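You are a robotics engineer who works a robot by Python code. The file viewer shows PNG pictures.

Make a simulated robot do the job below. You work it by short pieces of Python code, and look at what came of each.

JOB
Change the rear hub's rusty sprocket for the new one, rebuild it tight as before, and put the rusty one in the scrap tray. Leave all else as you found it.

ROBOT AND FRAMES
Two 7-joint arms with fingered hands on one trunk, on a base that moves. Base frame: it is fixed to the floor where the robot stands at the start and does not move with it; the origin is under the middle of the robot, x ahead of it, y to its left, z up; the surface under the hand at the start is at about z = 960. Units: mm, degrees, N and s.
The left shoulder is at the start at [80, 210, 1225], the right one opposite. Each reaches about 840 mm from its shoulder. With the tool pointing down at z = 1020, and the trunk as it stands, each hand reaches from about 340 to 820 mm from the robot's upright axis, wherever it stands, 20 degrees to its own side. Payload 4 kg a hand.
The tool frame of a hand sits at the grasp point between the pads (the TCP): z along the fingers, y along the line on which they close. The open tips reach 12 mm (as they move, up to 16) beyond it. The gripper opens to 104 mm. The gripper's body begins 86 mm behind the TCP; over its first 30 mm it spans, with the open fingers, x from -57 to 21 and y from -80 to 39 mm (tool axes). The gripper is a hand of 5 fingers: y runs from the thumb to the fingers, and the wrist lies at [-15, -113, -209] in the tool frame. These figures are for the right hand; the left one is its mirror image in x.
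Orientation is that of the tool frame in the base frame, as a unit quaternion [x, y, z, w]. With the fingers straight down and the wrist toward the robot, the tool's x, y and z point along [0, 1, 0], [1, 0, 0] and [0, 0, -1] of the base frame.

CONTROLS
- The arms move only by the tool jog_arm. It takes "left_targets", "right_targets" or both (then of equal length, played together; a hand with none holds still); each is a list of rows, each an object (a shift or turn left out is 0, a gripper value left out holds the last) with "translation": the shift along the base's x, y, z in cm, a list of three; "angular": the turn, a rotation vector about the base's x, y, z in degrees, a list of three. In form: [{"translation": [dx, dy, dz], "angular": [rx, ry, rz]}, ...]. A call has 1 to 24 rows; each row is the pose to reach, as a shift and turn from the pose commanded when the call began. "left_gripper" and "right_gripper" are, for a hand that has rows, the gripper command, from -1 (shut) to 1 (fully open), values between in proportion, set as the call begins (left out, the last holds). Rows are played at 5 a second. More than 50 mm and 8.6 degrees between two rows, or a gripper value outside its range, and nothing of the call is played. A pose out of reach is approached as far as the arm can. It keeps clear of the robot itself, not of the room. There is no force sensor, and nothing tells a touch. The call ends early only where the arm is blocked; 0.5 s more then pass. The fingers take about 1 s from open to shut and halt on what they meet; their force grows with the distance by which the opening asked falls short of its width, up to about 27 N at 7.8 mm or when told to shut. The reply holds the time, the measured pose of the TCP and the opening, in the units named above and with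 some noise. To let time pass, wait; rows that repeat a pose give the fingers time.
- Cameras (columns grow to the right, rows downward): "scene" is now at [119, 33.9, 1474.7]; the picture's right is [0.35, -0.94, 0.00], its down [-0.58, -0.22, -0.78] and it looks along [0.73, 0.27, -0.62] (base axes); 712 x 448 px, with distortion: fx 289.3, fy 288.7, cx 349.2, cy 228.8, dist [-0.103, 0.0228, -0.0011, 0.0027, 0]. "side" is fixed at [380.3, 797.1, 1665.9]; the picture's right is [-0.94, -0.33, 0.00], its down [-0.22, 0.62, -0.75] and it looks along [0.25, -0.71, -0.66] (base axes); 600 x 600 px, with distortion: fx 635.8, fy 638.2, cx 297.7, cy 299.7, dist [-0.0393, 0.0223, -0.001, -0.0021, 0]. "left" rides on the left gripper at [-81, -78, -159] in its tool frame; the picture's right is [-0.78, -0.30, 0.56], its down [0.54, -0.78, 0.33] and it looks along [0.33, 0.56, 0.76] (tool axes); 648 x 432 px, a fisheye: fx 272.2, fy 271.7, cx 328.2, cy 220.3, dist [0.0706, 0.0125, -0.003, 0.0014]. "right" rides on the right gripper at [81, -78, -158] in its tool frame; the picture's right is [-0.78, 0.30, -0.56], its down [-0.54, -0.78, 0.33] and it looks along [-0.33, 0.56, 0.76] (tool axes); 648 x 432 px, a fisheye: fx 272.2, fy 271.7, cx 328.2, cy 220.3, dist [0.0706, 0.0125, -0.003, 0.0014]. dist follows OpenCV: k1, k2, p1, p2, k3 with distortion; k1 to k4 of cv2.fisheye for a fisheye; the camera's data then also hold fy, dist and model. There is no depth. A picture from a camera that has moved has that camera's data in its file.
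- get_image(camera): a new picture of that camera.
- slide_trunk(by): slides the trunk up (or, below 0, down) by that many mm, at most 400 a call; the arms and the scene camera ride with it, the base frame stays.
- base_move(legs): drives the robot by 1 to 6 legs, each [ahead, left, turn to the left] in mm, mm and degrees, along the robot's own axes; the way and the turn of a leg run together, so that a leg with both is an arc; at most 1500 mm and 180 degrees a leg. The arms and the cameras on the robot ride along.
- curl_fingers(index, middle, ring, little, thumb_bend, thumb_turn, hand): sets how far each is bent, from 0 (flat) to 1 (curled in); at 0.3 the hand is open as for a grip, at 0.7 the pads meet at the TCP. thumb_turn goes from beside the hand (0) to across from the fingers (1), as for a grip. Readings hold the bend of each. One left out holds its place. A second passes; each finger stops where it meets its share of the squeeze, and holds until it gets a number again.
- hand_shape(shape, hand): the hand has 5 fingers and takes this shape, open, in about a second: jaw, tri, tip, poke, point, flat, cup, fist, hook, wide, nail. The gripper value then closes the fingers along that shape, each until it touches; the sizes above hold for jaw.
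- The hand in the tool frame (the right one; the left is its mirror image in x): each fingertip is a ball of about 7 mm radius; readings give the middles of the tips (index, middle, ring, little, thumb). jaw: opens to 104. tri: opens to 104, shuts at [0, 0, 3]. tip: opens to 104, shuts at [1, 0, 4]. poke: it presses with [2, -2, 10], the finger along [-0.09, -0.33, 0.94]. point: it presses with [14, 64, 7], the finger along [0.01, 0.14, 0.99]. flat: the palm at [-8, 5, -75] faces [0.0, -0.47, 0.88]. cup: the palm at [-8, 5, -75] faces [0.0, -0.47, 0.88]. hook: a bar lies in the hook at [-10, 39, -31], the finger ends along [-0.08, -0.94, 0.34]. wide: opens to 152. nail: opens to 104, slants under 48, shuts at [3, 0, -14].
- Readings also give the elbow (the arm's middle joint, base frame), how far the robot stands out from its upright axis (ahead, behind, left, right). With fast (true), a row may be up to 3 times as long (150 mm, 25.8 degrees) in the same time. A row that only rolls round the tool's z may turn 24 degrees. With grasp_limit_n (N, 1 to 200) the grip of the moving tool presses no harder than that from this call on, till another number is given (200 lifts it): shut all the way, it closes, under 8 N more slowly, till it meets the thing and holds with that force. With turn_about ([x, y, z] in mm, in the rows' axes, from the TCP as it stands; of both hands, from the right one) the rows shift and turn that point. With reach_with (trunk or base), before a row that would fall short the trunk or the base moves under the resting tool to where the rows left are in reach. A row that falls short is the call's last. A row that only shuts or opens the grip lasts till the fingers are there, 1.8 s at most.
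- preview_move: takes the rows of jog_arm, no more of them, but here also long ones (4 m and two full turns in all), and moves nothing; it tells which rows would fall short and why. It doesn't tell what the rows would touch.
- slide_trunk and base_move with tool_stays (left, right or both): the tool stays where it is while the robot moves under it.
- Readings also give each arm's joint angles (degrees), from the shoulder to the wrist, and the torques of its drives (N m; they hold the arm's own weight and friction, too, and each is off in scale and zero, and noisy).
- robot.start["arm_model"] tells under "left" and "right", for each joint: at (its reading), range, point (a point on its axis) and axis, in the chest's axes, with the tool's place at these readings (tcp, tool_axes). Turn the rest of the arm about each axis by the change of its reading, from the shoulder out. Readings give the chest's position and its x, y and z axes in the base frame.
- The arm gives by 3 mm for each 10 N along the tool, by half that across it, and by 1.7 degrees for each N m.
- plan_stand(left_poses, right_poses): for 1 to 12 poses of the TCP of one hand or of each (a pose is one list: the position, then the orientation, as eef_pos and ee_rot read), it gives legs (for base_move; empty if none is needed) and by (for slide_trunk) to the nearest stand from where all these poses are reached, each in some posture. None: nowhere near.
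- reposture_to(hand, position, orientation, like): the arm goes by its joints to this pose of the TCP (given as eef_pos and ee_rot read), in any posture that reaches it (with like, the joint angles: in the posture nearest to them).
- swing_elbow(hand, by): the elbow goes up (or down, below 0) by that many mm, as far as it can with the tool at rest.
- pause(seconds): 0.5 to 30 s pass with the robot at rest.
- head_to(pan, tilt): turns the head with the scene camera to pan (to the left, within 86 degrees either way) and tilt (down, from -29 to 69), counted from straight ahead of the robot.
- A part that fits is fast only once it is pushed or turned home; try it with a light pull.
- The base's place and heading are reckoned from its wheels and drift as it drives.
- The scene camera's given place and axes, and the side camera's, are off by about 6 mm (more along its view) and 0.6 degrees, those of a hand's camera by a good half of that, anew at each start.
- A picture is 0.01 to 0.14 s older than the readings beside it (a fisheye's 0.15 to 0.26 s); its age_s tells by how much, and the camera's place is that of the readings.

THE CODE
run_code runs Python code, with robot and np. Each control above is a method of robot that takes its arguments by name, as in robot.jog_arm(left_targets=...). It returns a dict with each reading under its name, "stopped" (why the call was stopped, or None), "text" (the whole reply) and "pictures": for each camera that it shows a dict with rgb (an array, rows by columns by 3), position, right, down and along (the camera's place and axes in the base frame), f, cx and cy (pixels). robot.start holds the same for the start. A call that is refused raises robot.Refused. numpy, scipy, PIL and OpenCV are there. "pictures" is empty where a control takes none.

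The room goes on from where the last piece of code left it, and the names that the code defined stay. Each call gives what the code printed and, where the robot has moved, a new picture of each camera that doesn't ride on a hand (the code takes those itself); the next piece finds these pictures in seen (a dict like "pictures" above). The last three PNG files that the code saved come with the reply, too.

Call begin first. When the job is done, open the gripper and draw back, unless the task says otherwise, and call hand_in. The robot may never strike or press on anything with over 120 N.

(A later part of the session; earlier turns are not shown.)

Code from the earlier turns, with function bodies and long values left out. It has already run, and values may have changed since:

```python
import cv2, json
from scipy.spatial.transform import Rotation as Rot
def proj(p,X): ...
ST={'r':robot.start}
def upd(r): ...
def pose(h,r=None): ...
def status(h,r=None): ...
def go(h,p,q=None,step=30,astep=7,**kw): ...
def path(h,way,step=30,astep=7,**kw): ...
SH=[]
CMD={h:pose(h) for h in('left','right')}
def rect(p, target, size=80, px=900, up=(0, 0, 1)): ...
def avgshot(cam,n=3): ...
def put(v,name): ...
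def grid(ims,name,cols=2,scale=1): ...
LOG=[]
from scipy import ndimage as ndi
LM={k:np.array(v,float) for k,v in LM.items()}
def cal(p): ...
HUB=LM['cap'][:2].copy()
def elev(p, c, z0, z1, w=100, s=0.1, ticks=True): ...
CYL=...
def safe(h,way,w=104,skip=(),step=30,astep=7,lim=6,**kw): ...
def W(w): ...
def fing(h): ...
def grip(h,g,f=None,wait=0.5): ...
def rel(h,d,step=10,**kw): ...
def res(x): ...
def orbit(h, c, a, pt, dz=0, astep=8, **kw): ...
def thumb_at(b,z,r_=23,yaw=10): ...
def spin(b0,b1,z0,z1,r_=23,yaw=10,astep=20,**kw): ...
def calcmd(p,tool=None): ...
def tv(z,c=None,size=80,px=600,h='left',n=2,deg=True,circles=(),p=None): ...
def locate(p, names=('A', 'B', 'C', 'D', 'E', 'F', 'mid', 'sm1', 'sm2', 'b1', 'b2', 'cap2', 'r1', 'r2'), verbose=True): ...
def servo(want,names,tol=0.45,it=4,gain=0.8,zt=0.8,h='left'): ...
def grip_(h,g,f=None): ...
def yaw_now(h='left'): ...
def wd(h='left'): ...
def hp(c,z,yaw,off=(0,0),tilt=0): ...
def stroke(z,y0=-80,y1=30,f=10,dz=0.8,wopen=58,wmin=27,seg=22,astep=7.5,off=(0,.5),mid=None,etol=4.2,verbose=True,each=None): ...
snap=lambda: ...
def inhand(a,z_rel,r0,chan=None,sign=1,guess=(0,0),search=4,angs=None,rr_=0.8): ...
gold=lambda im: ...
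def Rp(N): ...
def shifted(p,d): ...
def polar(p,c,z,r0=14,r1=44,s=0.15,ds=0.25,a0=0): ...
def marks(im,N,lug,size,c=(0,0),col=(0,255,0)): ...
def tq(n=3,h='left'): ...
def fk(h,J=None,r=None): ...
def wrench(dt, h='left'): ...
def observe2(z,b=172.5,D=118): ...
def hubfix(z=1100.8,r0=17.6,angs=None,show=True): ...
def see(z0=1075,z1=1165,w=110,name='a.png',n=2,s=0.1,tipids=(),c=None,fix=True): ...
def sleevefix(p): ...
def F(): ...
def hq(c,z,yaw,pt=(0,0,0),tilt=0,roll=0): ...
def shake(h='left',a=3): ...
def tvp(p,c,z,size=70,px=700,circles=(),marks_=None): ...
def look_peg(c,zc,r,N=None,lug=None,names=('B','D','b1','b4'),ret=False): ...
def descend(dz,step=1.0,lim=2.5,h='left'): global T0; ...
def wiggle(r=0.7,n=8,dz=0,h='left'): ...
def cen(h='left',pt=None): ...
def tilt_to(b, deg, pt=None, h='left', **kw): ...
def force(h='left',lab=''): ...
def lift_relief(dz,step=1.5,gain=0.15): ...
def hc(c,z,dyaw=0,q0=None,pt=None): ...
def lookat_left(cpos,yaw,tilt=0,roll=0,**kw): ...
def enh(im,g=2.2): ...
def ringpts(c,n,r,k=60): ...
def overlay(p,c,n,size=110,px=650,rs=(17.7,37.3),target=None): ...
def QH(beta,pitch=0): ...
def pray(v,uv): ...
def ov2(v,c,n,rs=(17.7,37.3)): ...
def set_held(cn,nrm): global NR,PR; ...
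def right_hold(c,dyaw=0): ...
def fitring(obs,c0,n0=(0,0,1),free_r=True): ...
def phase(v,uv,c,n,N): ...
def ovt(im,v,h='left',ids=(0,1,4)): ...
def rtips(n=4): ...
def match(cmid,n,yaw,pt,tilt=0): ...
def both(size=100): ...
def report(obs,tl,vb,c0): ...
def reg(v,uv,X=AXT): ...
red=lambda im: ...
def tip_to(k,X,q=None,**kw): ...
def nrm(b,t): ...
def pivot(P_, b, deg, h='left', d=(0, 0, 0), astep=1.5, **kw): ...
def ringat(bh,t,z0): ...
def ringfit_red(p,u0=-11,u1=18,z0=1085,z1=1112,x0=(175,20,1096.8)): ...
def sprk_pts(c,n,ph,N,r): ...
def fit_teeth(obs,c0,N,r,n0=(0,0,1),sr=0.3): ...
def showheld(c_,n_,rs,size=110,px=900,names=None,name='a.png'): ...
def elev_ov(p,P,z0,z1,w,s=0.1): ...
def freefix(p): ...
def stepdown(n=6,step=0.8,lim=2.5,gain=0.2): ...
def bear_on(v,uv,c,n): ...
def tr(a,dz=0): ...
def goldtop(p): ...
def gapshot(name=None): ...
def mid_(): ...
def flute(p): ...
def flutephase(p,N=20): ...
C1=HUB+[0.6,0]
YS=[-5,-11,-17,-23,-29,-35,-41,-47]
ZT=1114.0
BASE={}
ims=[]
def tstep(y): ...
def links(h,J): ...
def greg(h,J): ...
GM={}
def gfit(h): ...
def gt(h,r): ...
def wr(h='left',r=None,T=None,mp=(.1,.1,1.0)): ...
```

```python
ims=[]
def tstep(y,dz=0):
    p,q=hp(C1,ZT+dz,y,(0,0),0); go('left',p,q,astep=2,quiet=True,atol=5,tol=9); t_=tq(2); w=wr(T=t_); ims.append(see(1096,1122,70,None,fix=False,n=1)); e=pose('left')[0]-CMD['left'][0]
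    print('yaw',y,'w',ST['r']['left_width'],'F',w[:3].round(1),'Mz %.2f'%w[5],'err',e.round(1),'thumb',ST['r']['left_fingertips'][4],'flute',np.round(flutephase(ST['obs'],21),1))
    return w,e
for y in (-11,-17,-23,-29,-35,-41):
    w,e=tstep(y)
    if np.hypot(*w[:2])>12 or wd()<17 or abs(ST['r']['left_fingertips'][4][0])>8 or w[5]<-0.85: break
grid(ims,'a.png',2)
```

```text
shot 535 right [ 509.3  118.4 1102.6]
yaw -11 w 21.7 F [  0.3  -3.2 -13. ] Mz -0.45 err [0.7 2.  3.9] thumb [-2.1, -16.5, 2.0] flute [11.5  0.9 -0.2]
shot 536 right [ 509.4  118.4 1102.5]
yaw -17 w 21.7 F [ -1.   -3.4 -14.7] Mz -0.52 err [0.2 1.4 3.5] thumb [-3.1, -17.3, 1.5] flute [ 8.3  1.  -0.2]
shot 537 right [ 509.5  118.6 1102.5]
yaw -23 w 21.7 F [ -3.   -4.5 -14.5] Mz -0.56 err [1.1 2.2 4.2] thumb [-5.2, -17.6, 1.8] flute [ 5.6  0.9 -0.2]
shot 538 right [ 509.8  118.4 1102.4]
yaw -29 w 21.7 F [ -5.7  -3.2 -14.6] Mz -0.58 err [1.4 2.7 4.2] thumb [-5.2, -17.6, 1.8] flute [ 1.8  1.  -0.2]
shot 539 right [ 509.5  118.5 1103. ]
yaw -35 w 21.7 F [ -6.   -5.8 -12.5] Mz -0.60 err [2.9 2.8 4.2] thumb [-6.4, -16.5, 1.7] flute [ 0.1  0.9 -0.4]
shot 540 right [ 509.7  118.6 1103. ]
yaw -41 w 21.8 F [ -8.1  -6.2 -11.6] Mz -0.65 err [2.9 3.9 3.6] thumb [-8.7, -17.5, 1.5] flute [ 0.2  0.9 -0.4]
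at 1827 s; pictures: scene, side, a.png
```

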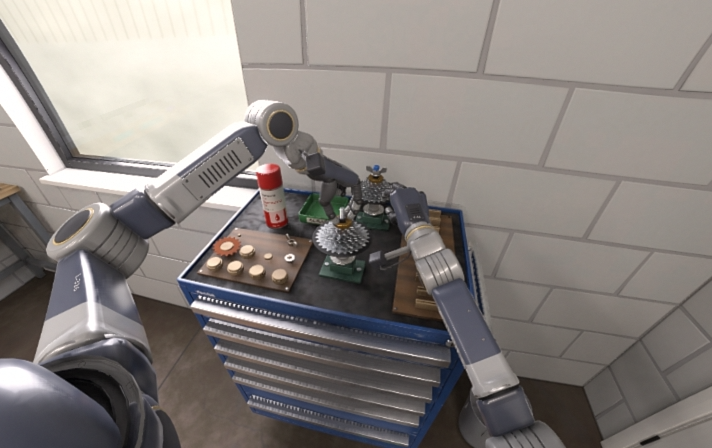

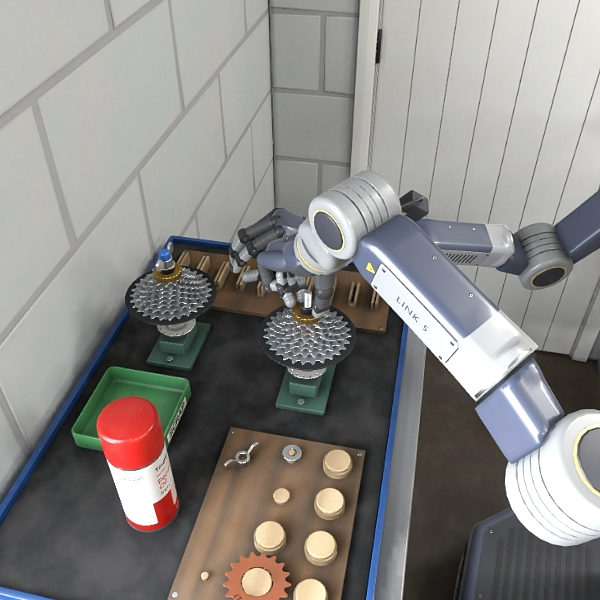

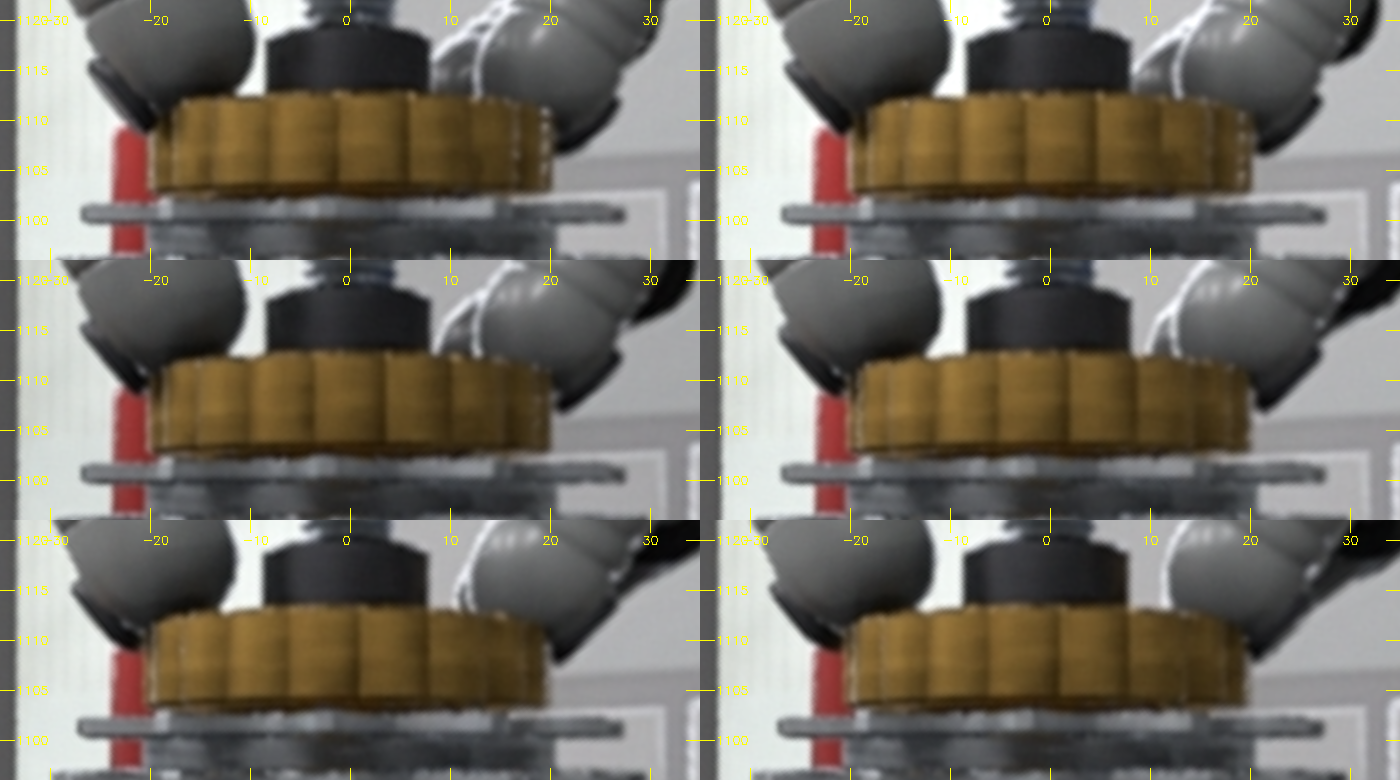

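```python
go('left',*hp(C1,ZT+1,-22,(0,0),0),astep=4,quiet=True,atol=5,tol=9); print(wr().round(2))
go('left',*hp(C1,ZT+3,-22,(0,0),0),astep=4,quiet=True,atol=5,tol=9); grip('left',W(52),22)
ims=[see(1096,1122,70,None,fix=False,n=1)]; print(flutephase(ST['obs'],21))
path('left',[hp(C1,1120,-22,(0,0),0),hp(C1,1120,0,(0,0),0),hp(C1,ZT,0,(0,0),0),hp(C1,ZT,-3,(0,0),0)],step=2,astep=5,quiet=True)
grip('left',-1,12); grip('left',-1,27)
for y,dz in ((-3,-2),(-9,-3),(-15,-3),(-21,-3),(-27,-3),(-33,-3),(-39,-3)):
    w,e=tstep(y,dz)
    if np.hypot(*w[:2])>14 or wd()<15 or abs(ST['r']['left_fingertips'][4][0])>8 or w[5]<-0.85: break
grid(ims,'a.png',2)
```

```text
[ -0.21  -1.91 -12.82  -0.18  -0.1   -0.06]
w 52.7 tips [[-8.7, 33.5, 3.9], [8.4, 33.8, 3.5], [24.8, -7.7, -56.0], [35.2, -7.9, -61.9], [-0.2, -34.2, 2.4]] bend [0.5, 0.5, 0.95, 0.96, 0.5, 1.0] tq [0.06, 18.65, 7.96, 0.5, -0.19, 1.03, -0.02]
shot 541 right [ 509.5  118.  1103.1]
(np.float64(0.3), np.float64(0.93), np.float64(-0.55))
w 36.5 tips [[-8.1, 24.0, 3.5], [8.7, 28.4, 3.3], [25.1, -6.6, -64.3], [36.3, -6.8, -70.2], [-0.1, -24.1, 2.6]] bend [0.57, 0.54, 1.0, 1.0, 0.56, 1.0] tq [-0.02, 18.33, 7.71, -0.11, -0.4, 0.62, -0.02]
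w 33.3 tips [[-9.3, 22.8, 3.7], [8.8, 27.6, 4.3], [26.3, -5.5, -65.1], [36.6, -6.5, -71.0], [0.2, -22.9, 3.1]] bend [0.58, 0.54, 1.0, 1.0, 0.57, 1.0] tq [0.34, 18.04, 7.56, 0.79, -0.31, 0.63, 0.01]
shot 542 right [ 509.4  118.  1103.1]
yaw -3 w 31.7 F [-0.9 -0.8 -4.8] Mz -0.09 err [-0.6  1.5  0. ] thumb [0.2, -22.9, 3.1] flute [ 0.8  0.8 -0.4]
shot 543 right [ 509.6  118.  1103. ]
yaw -9 w 32.2 F [-3.8 -2.1 -6.8] Mz -0.39 err [0.4 1.2 0.8] thumb [-3.1, -23.8, 2.3] flute [ 0.4  0.9 -0.3]
shot 544 right [ 509.5  116.9 1102.5]
yaw -15 w 32.2 F [-3.4 -0.1 -4.7] Mz -0.70 err [ 0.3 -0.8  1.2] thumb [-2.6, -22.3, 3.3] flute [0.2 0.9 0.2]
shot 545 right [ 509.2  116.3 1104.2]
yaw -21 w 30.9 F [ 3.2  7.6 -5.5] Mz -0.77 err [-1.8 -5.   0.5] thumb [0.3, -23.1, 3.1] flute [ 0.4  0.9 -0.5]
shot 546 right [ 509.4  117.3 1102.4]
yaw -27 w 25.6 F [ 7.2  2.8 -8. ] Mz 0.11 err [-1.4 -3.4  0.2] thumb [-0.7, -19.4, 1.9] flute [0.2 0.9 0.4]
shot 547 right [ 509.9  117.6 1102.2]
yaw -33 w 24.4 F [ 1.9  1.8 -6.1] Mz -0.06 err [-1.3 -1.9  1.3] thumb [-3.4, -19.0, 2.0] flute [0.  0.9 0.4]
shot 548 right [ 509.   117.5 1102.6]
yaw -39 w 20.3 F [  9.4  -0.2 -19.6] Mz -0.71 err [-5.4 -0.2  5.3] thumb [-4.1, -14.2, 0.5] flute [0.  0.9 0.4]
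at 1851 s; pictures: scene, side, a.png
```

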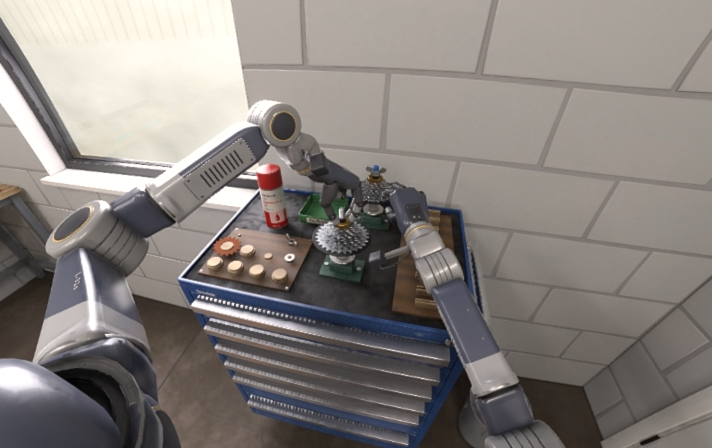

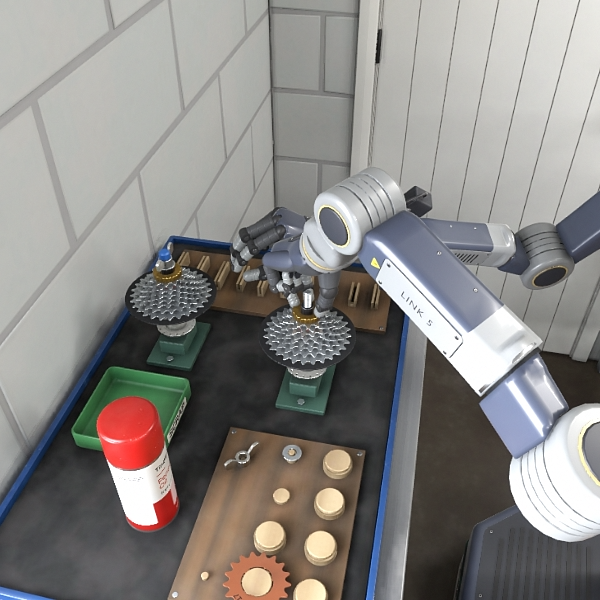

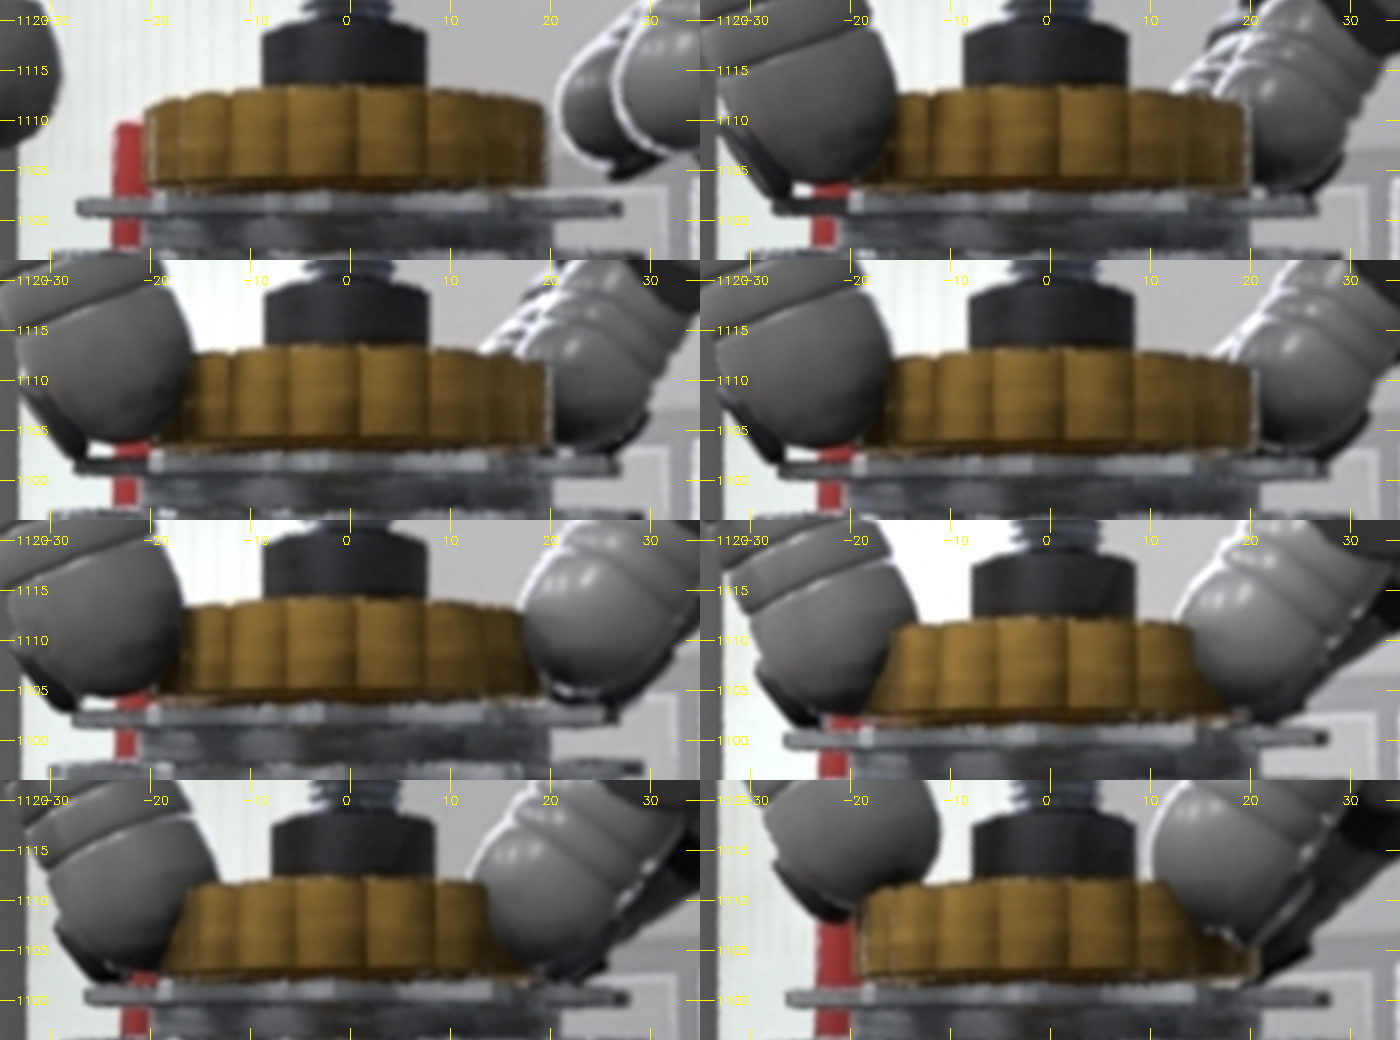

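```python
go('left',*hp(C1,ZT,-25,(0,0),0),astep=4,step=1.5,quiet=True,atol=5,tol=9); print(wr().round(2))
go('left',*hp(C1,ZT+3,-25,(0,0),0),astep=4,quiet=True,atol=5,tol=9); grip('left',W(54),22); go('left',*hp(C1,1128,-20,(0,0),0),step=4,quiet=True)
see(1092,1127,70,'a.png',fix=False,n=4,s=0.05)
for N in (20,21,22): print(N,flutephase(ST['obs'],N),flutephase(cal(SH[119]),N),flutephase(cal(SH[120]),N))
b,g,du=flute(ST['obs']); from scipy.signal import find_peaks
print(b[find_peaks(g,height=g.max()*.35,distance=30)[0]]%360); b,g,du=flute(cal(SH[119])); print(b[find_peaks(np.abs(g),height=np.abs(g).max()*.2,distance=40)[0]]%360)
```

```text
[ 13.84   2.49 -12.94  -0.01  -0.07   0.04]
w 54.0 tips [[-9.1, 33.5, 3.9], [9.7, 33.5, 3.7], [25.6, -7.0, -53.8], [36.3, -7.8, -61.9], [-1.1, -35.3, 3.4]] bend [0.49, 0.49, 0.95, 0.96, 0.5, 1.0] tq [-0.06, 18.59, 8.02, 0.12, -0.1, 1.04, -0.02]
shot 549 right [ 509.7  117.5 1103.2]
20 (np.float64(6.4), np.float64(0.89), np.float64(0.03)) (np.float64(7.1), np.float64(0.83), np.float64(0.6)) (np.float64(7.3), np.float64(0.81), np.float64(0.58))
21 (np.float64(0.2), np.float64(0.94), np.float64(0.03)) (np.float64(16.6), np.float64(0.88), np.float64(0.6)) (np.float64(16.8), np.float64(0.87), np.float64(0.58))
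22 (np.float64(11.0), np.float64(0.9), np.float64(0.03)) (np.float64(8.8), np.float64(0.89), np.float64(0.6)) (np.float64(9.0), np.float64(0.88), np.float64(0.58))
[206.5  222.5  239.75 257.5 ]
[174.03 187.78 204.53 222.03]
at 1855 s; pictures: scene, side, a.png
```

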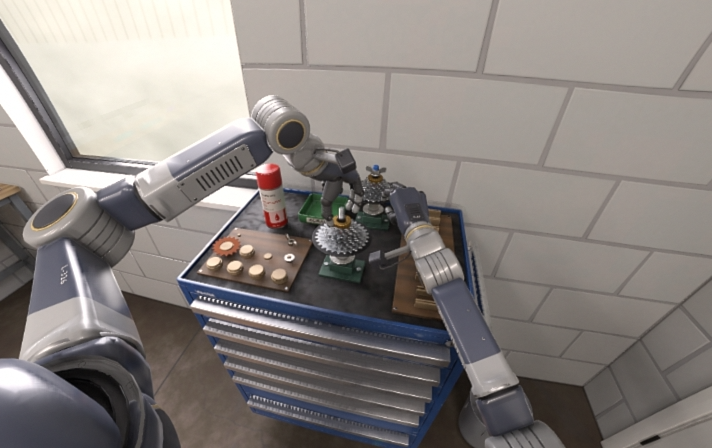

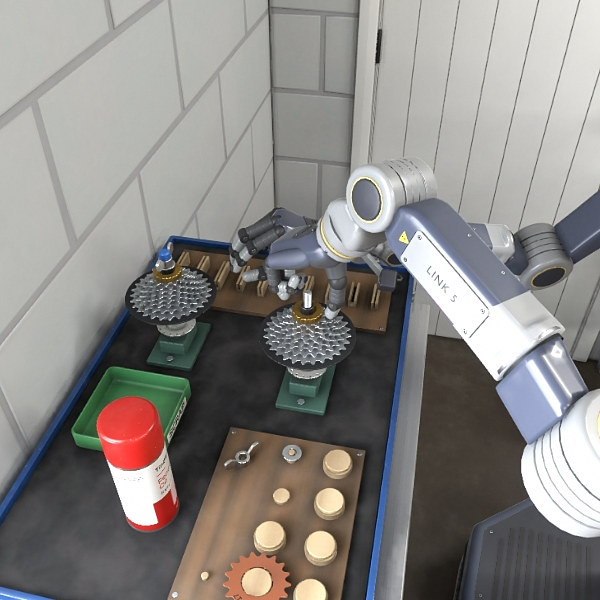

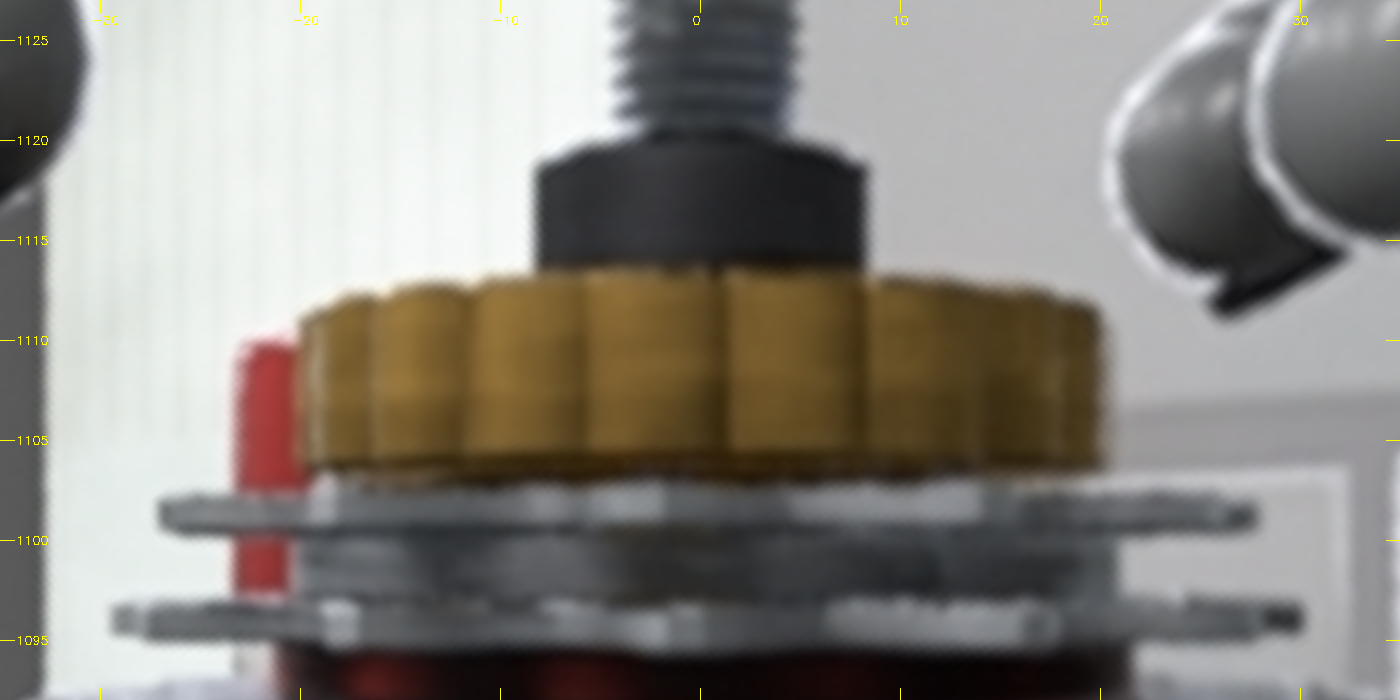

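```python
for i,(h,ps_,r) in enumerate(LOG[:128]):
    if h=='left' and r['t']>190:
        v_=ps_[1].apply([0,1,0]); print(i,r['t'],np.round(ps_[0],1),'yaw %.0f'%np.degrees(np.arctan2(v_[1],v_[0])),'w',r['left_width'],r['left_shape'],'meas z %.1f'%r['left_eef_pos'][2],r['left_fingertips'][0],r['left_fingertips'][4])
PS=LM['step'][:2]
go('left',*hp(HUB,1170,-20),step=10,quiet=True); grip_('left',W(42),6)
safe('left',[hp((540,330),1175,-20),hp(PS,1100,-20),hp(PS,1003,-20)],w=42,quiet=True)
NM=('A','B','C','E','b2','sm2','b1','mid')
upd(robot.pause(seconds=0.5)); a1=avgshot('left',3); q1,t1=locate(a1,NM)
put(np.hstack([rect(q1,np.r_[PS,980],50,700)['rgb'],tvp(q1,PS,981,size=50,circles=(12.5,))]),'a.png')
```

```text
72 191.2 [ 615.1  214.1 1135. ] yaw 40 w 38.5 tip meas z 1135.8 [-1.8, 26.4, 4.2] [0.4, -26.5, 3.1]
73 192.9 [ 619.2  218.8 1135. ] yaw 40 w 40.4 tip meas z 1135.9 [-1.8, 26.4, 4.2] [-1.5, -28.7, 3.1]
74 194.6 [ 621.9  224.5 1135. ] yaw 40 w 37.9 tip meas z 1135.1 [-1.8, 26.4, 4.2] [0.2, -26.8, 4.4]
75 195.9 [ 620.7  221.4 1135. ] yaw 40 w 40.2 tip meas z 1134.4 [-1.8, 26.4, 4.2] [-0.8, -27.3, 2.6]
76 196.9 [ 620.7  221.4 1165. ] yaw 40 w 40.3 tip meas z 1164.7 [-1.8, 26.4, 4.2] [1.1, -26.5, 2.8]
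77 198.1 [ 620.7  221.4 1165. ] yaw 40 w 77.6 tip meas z 1164.3 [0.5, 45.7, 4.3] [0.4, -47.4, 3.1]
78 200.1 [ 635.3  202.6 1165. ] yaw 10 w 77.6 tip meas z 1165.1 [0.5, 45.7, 4.3] [0.4, -47.4, 3.1]
79 201.0 [ 635.3  202.6 1135. ] yaw 10 w 77.6 tip meas z 1134.4 [0.5, 45.7, 4.3] [0.4, -47.4, 3.1]
80 206.8 [ 633.6  201.7 1135.9] yaw 10 w 76.1 tip meas z 1137.0 [0.5, 45.7, 4.3] [-1.9, -47.4, 2.8]
81 207.7 [ 642.6  209.3 1136. ] yaw 10 w 79.8 tip meas z 1137.3 [0.5, 45.7, 4.3] [0.2, -46.5, 3.6]
82 213.5 [ 642.6  209.3 1137. ] yaw 10 w 78.4 tip meas z 1137.3 [0.5, 45.7, 4.3] [-2.0, -47.1, 3.1]
83 219.0 [ 642.6  209.3 1138. ] yaw 10 w 77.0 tip meas z 1136.2 [0.5, 45.7, 4.3] [-2.9, -46.6, 3.6]
84 224.9 [ 642.6  209.3 1139. ] yaw 10 w 76.6 tip meas z 1138.9 [0.5, 45.7, 4.3] [-2.9, -45.7, 3.2]
85 230.3 [ 642.6  209.3 1140. ] yaw 10 w 79.7 tip meas z 1139.6 [0.5, 45.7, 4.3] [-0.4, -46.7, 3.1]
86 236.0 [ 642.1  236.4 1141.7] yaw 10 w 79.7 tip meas z 1141.2 [0.5, 45.7, 4.3] [-0.4, -47.2, 3.3]
87 241.3 [ 616.3  244.3 1142.9] yaw 10 w 79.7 tip meas z 1141.8 [0.5, 45.7, 4.3] [-0.4, -47.2, 3.3]
88 244.2 [ 642.6  209.3 1143.5] yaw 10 w 79.7 tip meas z 1143.0 [0.5, 45.7, 4.3] [-0.4, -47.2, 3.3]
89 249.8 [ 642.1  236.4 1144.7] yaw 10 w 79.7 tip meas z 1143.2 [0.5, 45.7, 4.3] [-0.4, -47.2, 3.3]
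90 255.0 [ 616.3  244.3 1145.9] yaw 10 w 79.7 tip meas z 1145.1 [0.5, 45.7, 4.3] [-0.4, -47.2, 3.3]
91 257.9 [ 642.6  209.3 1146.5] yaw 10 w 79.7 tip meas z 1146.7 [0.5, 45.7, 4.3] [-0.4, -47.2, 3.3]
92 260.4 [ 643.5  234.4 1141. ] yaw 10 w 79.7 tip meas z 1141.1 [0.5, 45.7, 4.3] [-0.4, -47.2, 3.3]
93 261.0 [ 645.9  228.9 1141. ] yaw 10 w 79.7 tip meas z 1140.5 [0.5, 45.7, 4.3] [-0.4, -47.2, 3.3]
94 262.2 [ 645.9  228.9 1176. ] yaw 10 w 79.7 tip meas z 1175.4 [0.5, 45.7, 4.3] [-0.4, -47.2, 3.3]
95 263.9 [ 577.1  214.9 1185. ] yaw -30 w 79.7 tip meas z 1182.7 [0.5, 45.7, 4.3] [-0.4, -47.2, 3.3]
96 266.7 [ 577.1  214.9 1185. ] yaw -30 w 36.5 tri meas z 1183.4 [-9.7, 25.4, 4.5] [0.2, -25.8, 3.5]
97 269.8 [ 577.1  214.9 1134.5] yaw -26 w 35.6 tri meas z 1133.7 [-9.7, 25.4, 4.5] [0.2, -25.8, 3.5]
98 272.2 [ 577.1  214.9 1134.5] yaw -26 w 12.9 tri meas z 1134.4 [-9.3, 13.1, 3.9] [0.3, -12.1, 2.8]
99 273.7 [ 577.1  214.9 1137.5] yaw -26 w 12.5 tri meas z 1136.7 [-9.3, 13.1, 3.9] [0.3, -12.1, 2.8]
100 276.3 [ 577.1  214.9 1155.5] yaw -26 w 12.4 tri meas z 1154.7 [-9.3, 13.1, 3.9] [0.3, -12.1, 2.8]
101 284.0 [ 608.7  371.  1012. ] yaw -26 w 12.4 tri meas z 1012.2 [-9.3, 13.1, 3.9] [0.3, -12.1, 2.8]
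102 285.0 [ 610.8  369.1 1012. ] yaw -26 w 12.4 tri meas z 1012.5 [-9.3, 13.1, 3.9] [0.3, -12.1, 2.8]
103 286.1 [610.8 369.1 992. ] yaw -26 w 12.4 tri meas z 991.6 [-9.3, 13.1, 3.9] [0.3, -12.1, 2.8]
104 287.4 [609.3 370.7 990. ] yaw -26 w 12.4 tri meas z 990.0 [-9.3, 13.1, 3.9] [0.3, -12.1, 2.8]
105 289.6 [609.3 370.4 981.5] yaw -26 w 12.5 tri meas z 981.3 [-9.2, 13.4, 3.8] [-0.6, -10.7, 1.2]
106 291.8 [609.3 370.4 981.5] yaw -26 w 32.3 tri meas z 981.3 [-9.0, 23.5, 4.8] [0.3, -25.4, 2.6]
107 294.0 [ 609.3  370.4 1026.5] yaw -26 w 32.3 tri meas z 1026.7 [-9.0, 23.5, 4.8] [0.3, -25.4, 2.6]
108 297.2 [ 577.4  215.3 1175. ] yaw -55 w 36.7 tri meas z 1179.1 [-8.9, 26.3, 4.6] [0.1, -28.9, 2.7]
110 299.5 [ 577.4  215.3 1135. ] yaw -55 w 36.7 tri meas z 1136.7 [-8.9, 26.3, 4.6] [0.1, -28.9, 2.7]
111 300.4 [ 577.4  215.3 1123. ] yaw -55 w 36.7 tri meas z 1124.2 [-8.9, 26.3, 4.6] [0.1, -28.9, 2.7]
112 301.7 [ 577.4  215.3 1121.5] yaw -55 w 36.7 tri meas z 1121.2 [-8.9, 26.3, 4.6] [0.1, -28.9, 2.7]
113 303.4 [ 577.4  215.3 1121.5] yaw -55 w 15.8 tri meas z 1123.0 [-8.7, 14.8, 5.1] [-0.2, -18.5, 2.9]
114 305.5 [ 577.4  215.3 1129.5] yaw -55 w 16.1 tri meas z 1130.1 [-9.9, 13.9, 4.7] [0.5, -16.6, 3.0]
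115 309.6 [ 577.4  215.3 1153.5] yaw -55 w 16.1 tri meas z 1153.0 [-9.2, 12.5, 4.0] [0.7, -18.1, 3.1]
116 314.2 [ 552.4  344.  1005. ] yaw -45 w 16.1 tri meas z 1002.9 [-9.2, 12.5, 4.0] [0.7, -18.1, 3.1]
117 315.3 [552.4 344.  996. ] yaw -45 w 16.1 tri meas z 996.6 [-9.2, 12.5, 4.0] [0.7, -18.1, 3.1]
118 316.5 [553.9 344.2 994.5] yaw -45 w 16.1 tri meas z 994.3 [-9.2, 12.5, 4.0] [0.7, -18.1, 3.1]
119 317.4 [554.  342.9 994.4] yaw -45 w 16.1 tri meas z 994.8 [-9.2, 12.5, 4.0] [0.7, -18.1, 3.1]
120 319.9 [554.3 342.6 983.6] yaw -45 w 16.1 tri meas z 983.5 [-9.2, 12.5, 4.0] [0.7, -18.1, 3.1]
121 320.8 [554.3 342.6 982.6] yaw -45 w 16.1 tri meas z 983.5 [-9.2, 12.5, 4.0] [0.7, -18.1, 3.1]
122 322.6 [554.3 342.6 982.6] yaw -45 w 36.2 tri meas z 983.2 [-9.1, 25.6, 6.0] [-0.5, -27.5, 2.5]
123 324.5 [ 554.3  342.6 1022.6] yaw -45 w 36.3 tri meas z 1023.1 [-9.1, 25.6, 6.0] [-0.5, -27.5, 2.5]
124 327.5 [ 577.7  214.9 1175. ] yaw -60 w 56.8 tri meas z 1175.4 [-9.1, 35.4, 5.1] [0.4, -36.5, 2.8]
126 330.0 [ 577.9  214.9 1122. ] yaw -80 w 56.8 tri meas z 1122.4 [-9.1, 35.4, 5.1] [0.4, -36.5, 2.8]
127 330.9 [ 577.9  214.9 1113. ] yaw -80 w 56.8 tri meas z 1111.8 [-9.1, 35.4, 5.1] [0.4, -36.5, 2.8]
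shot 550 left [ 449.9  293.7 1158.2]
tcp [551.46 342.79 999.33] minus cmd [-1.94 -2.31 -3.67] rot [-0.24  0.13  0.1 ] {'A': np.float64(0.1), 'B': np.float64(0.1), 'E': np.float64(0.1), 'b2': np.float64(7.0), 'sm2': np.float64(0.1), 'b1': np.float64(0.1), 'mid': np.float64(9.1)}
at 1861 s; pictures: scene, side, a.png
```

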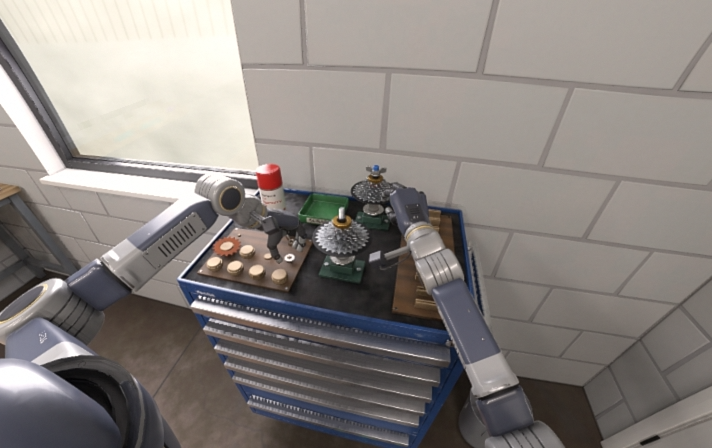

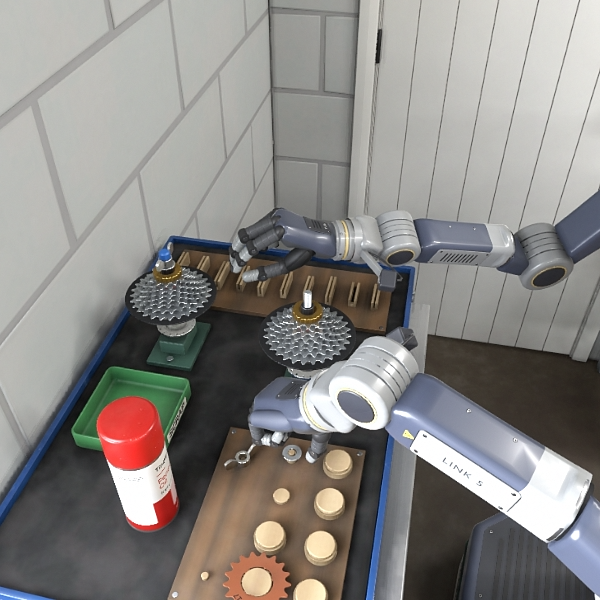

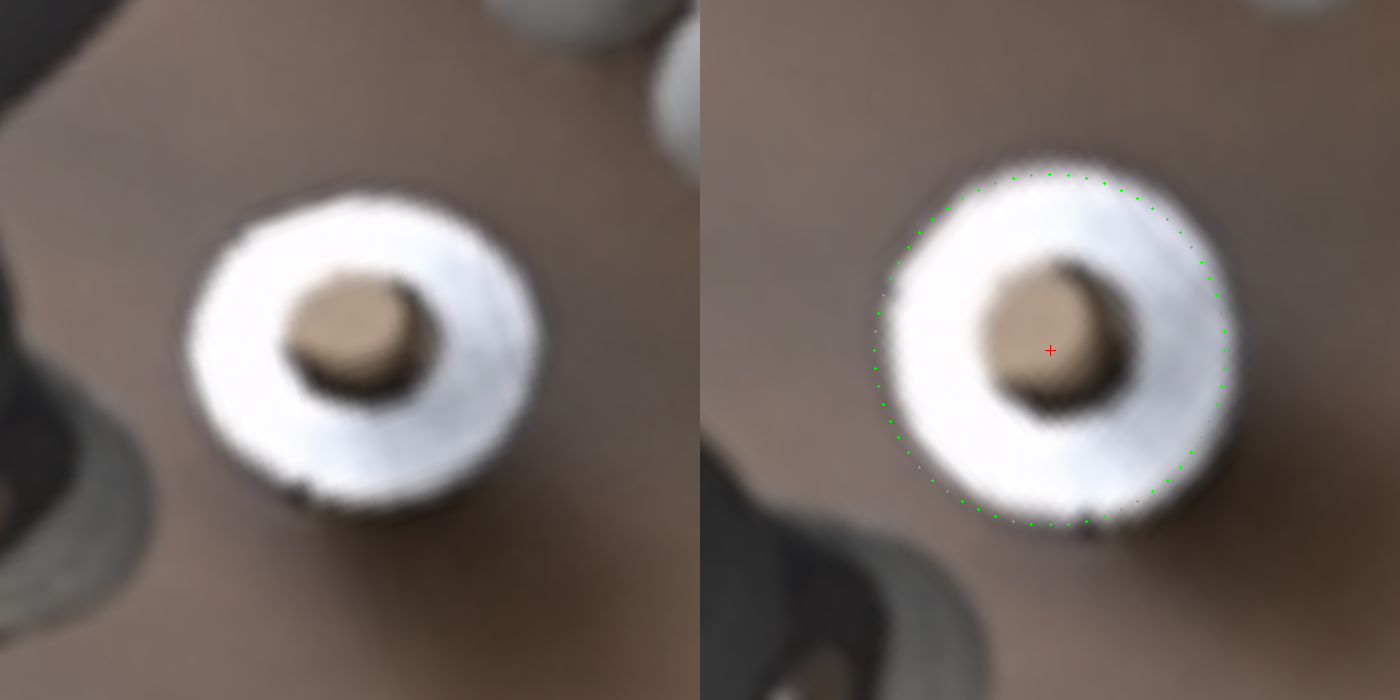

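```python
NM=('A','B','C','E','sm2','b1')
cW=np.array([553.9,344.4]); want,qw=hp(cW,984.2,-20,(0,-0.8),0)
grip_('left',W(36),5)
go('left',want+[2,2,13],qw,step=3,quiet=True); a,q_,t=servo(want+[0,0,9],NM,it=3)
T0=tq(2); print(descend(8,2,2.5)); a,q_,t=servo(want,NM,it=3); force()
v,t=showheld(np.r_[cW,981.4],np.array([0,0,1.]),(12.5,5.5),size=60,names=NM,name='b.png')
grip('left',W(28),5); grip('left',-1,5); upd(robot.pause(seconds=1)); fing('left'); force()
v,t=showheld(np.r_[cW,981.4],np.array([0,0,1.]),(12.5,5.5),size=60,names=NM)
```

```text
shot 551 left [ 453.7  295.2 1153.5]
tcp [555.38 345.02 994.51] minus cmd [-1.27 -1.1  -2.69] rot [-0.17  0.11  0.2 ] {'A': np.float64(0.2), 'B': np.float64(0.2), 'E': np.float64(0.1), 'sm2': np.float64(0.2), 'b1': np.float64(0.2)}
  servo err [-0.73 -0.9  -1.31]
shot 552 left [ 453.7  295.2 1153.6]
  servo err [-0.76 -0.86 -1.28]
shot 553 left [ 453.1  295.5 1150.9]
  servo err [ 0.36 -0.61 -0.25]
z 993.1 F [-0.47 -0.11  0.45] w 37.4
z 991.1 F [-0.13 -0.11  0.17] w 37.4
z 989.1 F [-0.68 -0.15  0.47] w 37.4
z 987.1 F [-0.49 -0.1   0.38] w 37.4
False
shot 554 left [ 454.6  295.5 1143.7]
tcp [554.8  344.16 985.03] minus cmd [-0.65 -0.56 -2.09] rot [-0.18  0.11  0.13] {'A': np.float64(0.1), 'B': np.float64(0.1), 'E': np.float64(0.2), 'sm2': np.float64(9.0), 'b1': np.float64(0.3)}
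  servo err [-0.15 -0.04 -0.83]
shot 555 left [ 453.4  296.2 1141.9]
  servo err [ 0.57 -0.48  0.13]
shot 556 left [ 453.9  296.1 1141.9]
  servo err [-0.12 -0.21  0.12]
 c [555.79 344.3  985.26] F [-0.19 -0.18 -0.03] w 37.4
shot 557 left [ 453.9  296.  1141.9]
w 28.8 tips [[-9.3, 20.8, 4.2], [8.9, 20.5, 4.2], [24.8, -6.7, -54.6], [36.3, -8.3, -61.6], [0.1, -21.7, 2.7]] bend [0.59, 0.59, 0.95, 0.96, 0.59, 1.0] tq [0.08, 18.3, 7.89, 3.33, 0.2, 1.03, 0.0]
w 19.1 tips [[-9.4, 15.1, 4.1], [9.5, 16.7, 3.7], [25.3, -5.7, -63.1], [36.5, -5.5, -69.6], [0.5, -17.8, 2.4]] bend [0.64, 0.63, 1.0, 1.0, 0.62, 1.0] tq [0.0, 18.13, 7.8, 3.35, 0.08, 1.25, 0.02]
w 19.2 tips [[-9.4, 15.1, 4.1], [8.2, 16.7, 2.8], [24.5, -5.5, -63.6], [36.8, -5.8, -68.8], [0.5, -17.8, 2.4]] bend [0.64, 0.63, 1.0, 1.0, 0.62, 1.0] tq [0.09, 18.21, 7.64, 3.1, 0.15, 1.19, 0.01]
 c [555.79 344.3  985.26] F [ 0.63 -0.32 -0.79] w 19.2
shot 558 left [ 453.7  296.  1142.2]
at 1881 s; pictures: scene, side, b.png, a.png
```

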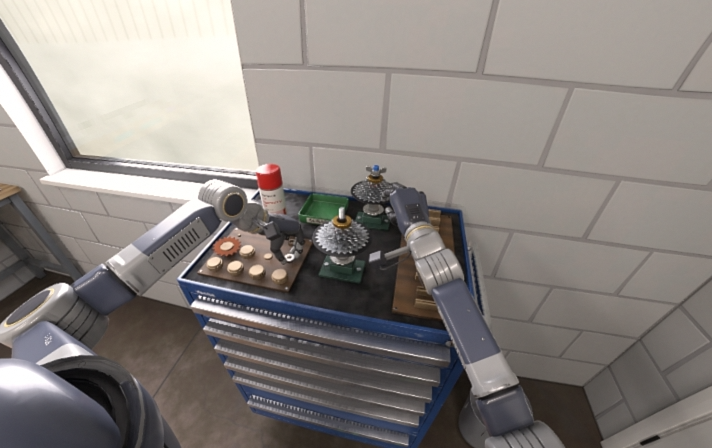

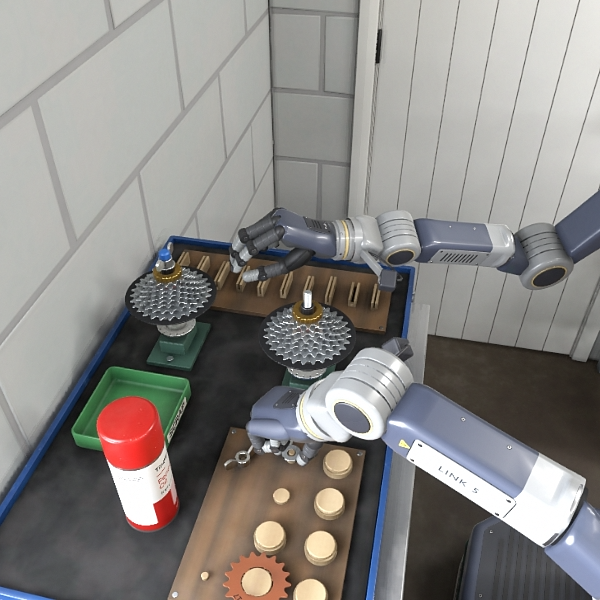

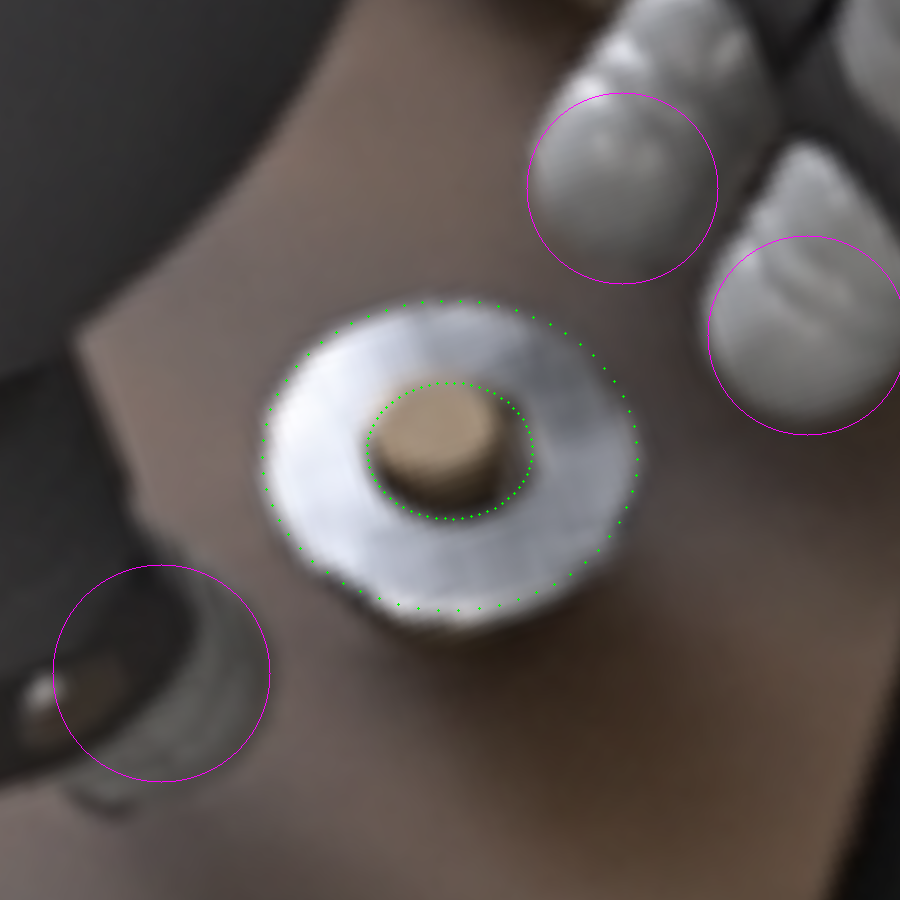

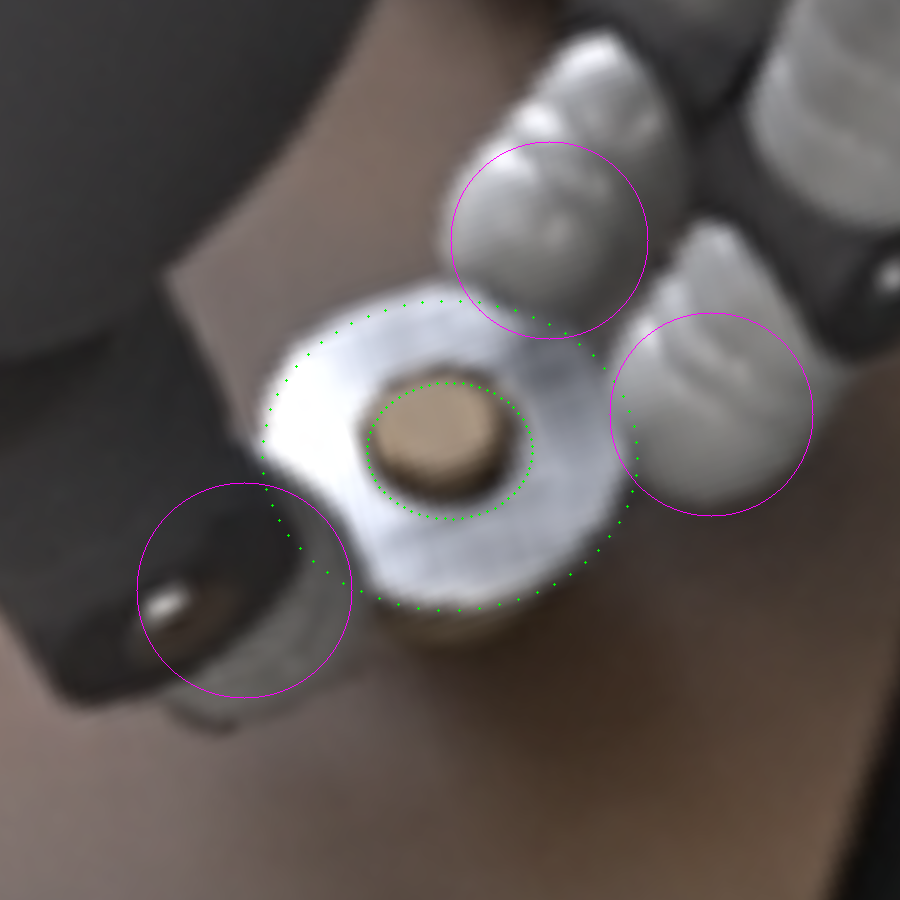

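```python
PT=np.array([0.3,-0.8,2.8]); W0=wd()
rel('left',[0,0,8],step=1.5,quiet=True); fing('left'); CYL.pop('washer',None)
v,t=showheld(cen(),np.array([0,0,1.]),(12.5,5.5),size=60,name='c.png')
rel('right',[0,0,38],step=10,quiet=True); status('right')
cc=cen()
safe('left',[hq(cc,1080,-20,PT),hq((550,320),1170,-20,PT),hq(HUB,1170,-20,PT)],w=35,step=18,astep=4,quiet=True)
go('left',*hq(HUB+[0.8,-0.3],1147,-20,PT),step=4,quiet=True); fing('left')
v,t=showheld(cen(),np.array([0,0,1.]),(12.5,5.5),size=60,name='b.png')
see(1120,1160,60,'a.png',fix=False,s=0.05,tipids=(4,0,1))
```

```text
w 15.0 tips [[-9.2, 11.5, 3.2], [9.4, 13.8, 3.4], [25.1, -5.5, -63.8], [36.8, -5.8, -68.8], [0.5, -13.0, 2.6]] bend [0.67, 0.66, 1.0, 1.0, 0.65, 1.0] tq [0.33, 18.35, 7.82, 3.1, 0.15, 1.07, -0.03]
shot 559 left [ 454.4  295.3 1150.1]
right t 1884.0 pos [ 700.7  143.4 1129. ] err [-1.62  1.13 -0.55] aerr [0.05 0.01 0.28] w 15.6 J [-12.3, 49.5, -26.4, 66.0, -2.2, -14.9, 22.0] stopped None
w 9.8 tips [[-9.2, 10.6, 4.1], [8.4, 12.5, 4.1], [25.7, -6.1, -61.4], [36.3, -7.1, -67.5], [-0.1, -12.8, 2.8]] bend [0.66, 0.66, 0.99, 1.0, 0.67, 1.0] tq [0.09, 18.38, 7.6, 0.26, -0.27, 1.08, -0.01]
shot 560 left [ 475.5  164.4 1306.5]
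shot 561 right [ 507.5  118.3 1140.1]
at 1890 s; pictures: scene, side, c.png, b.png, a.png
```

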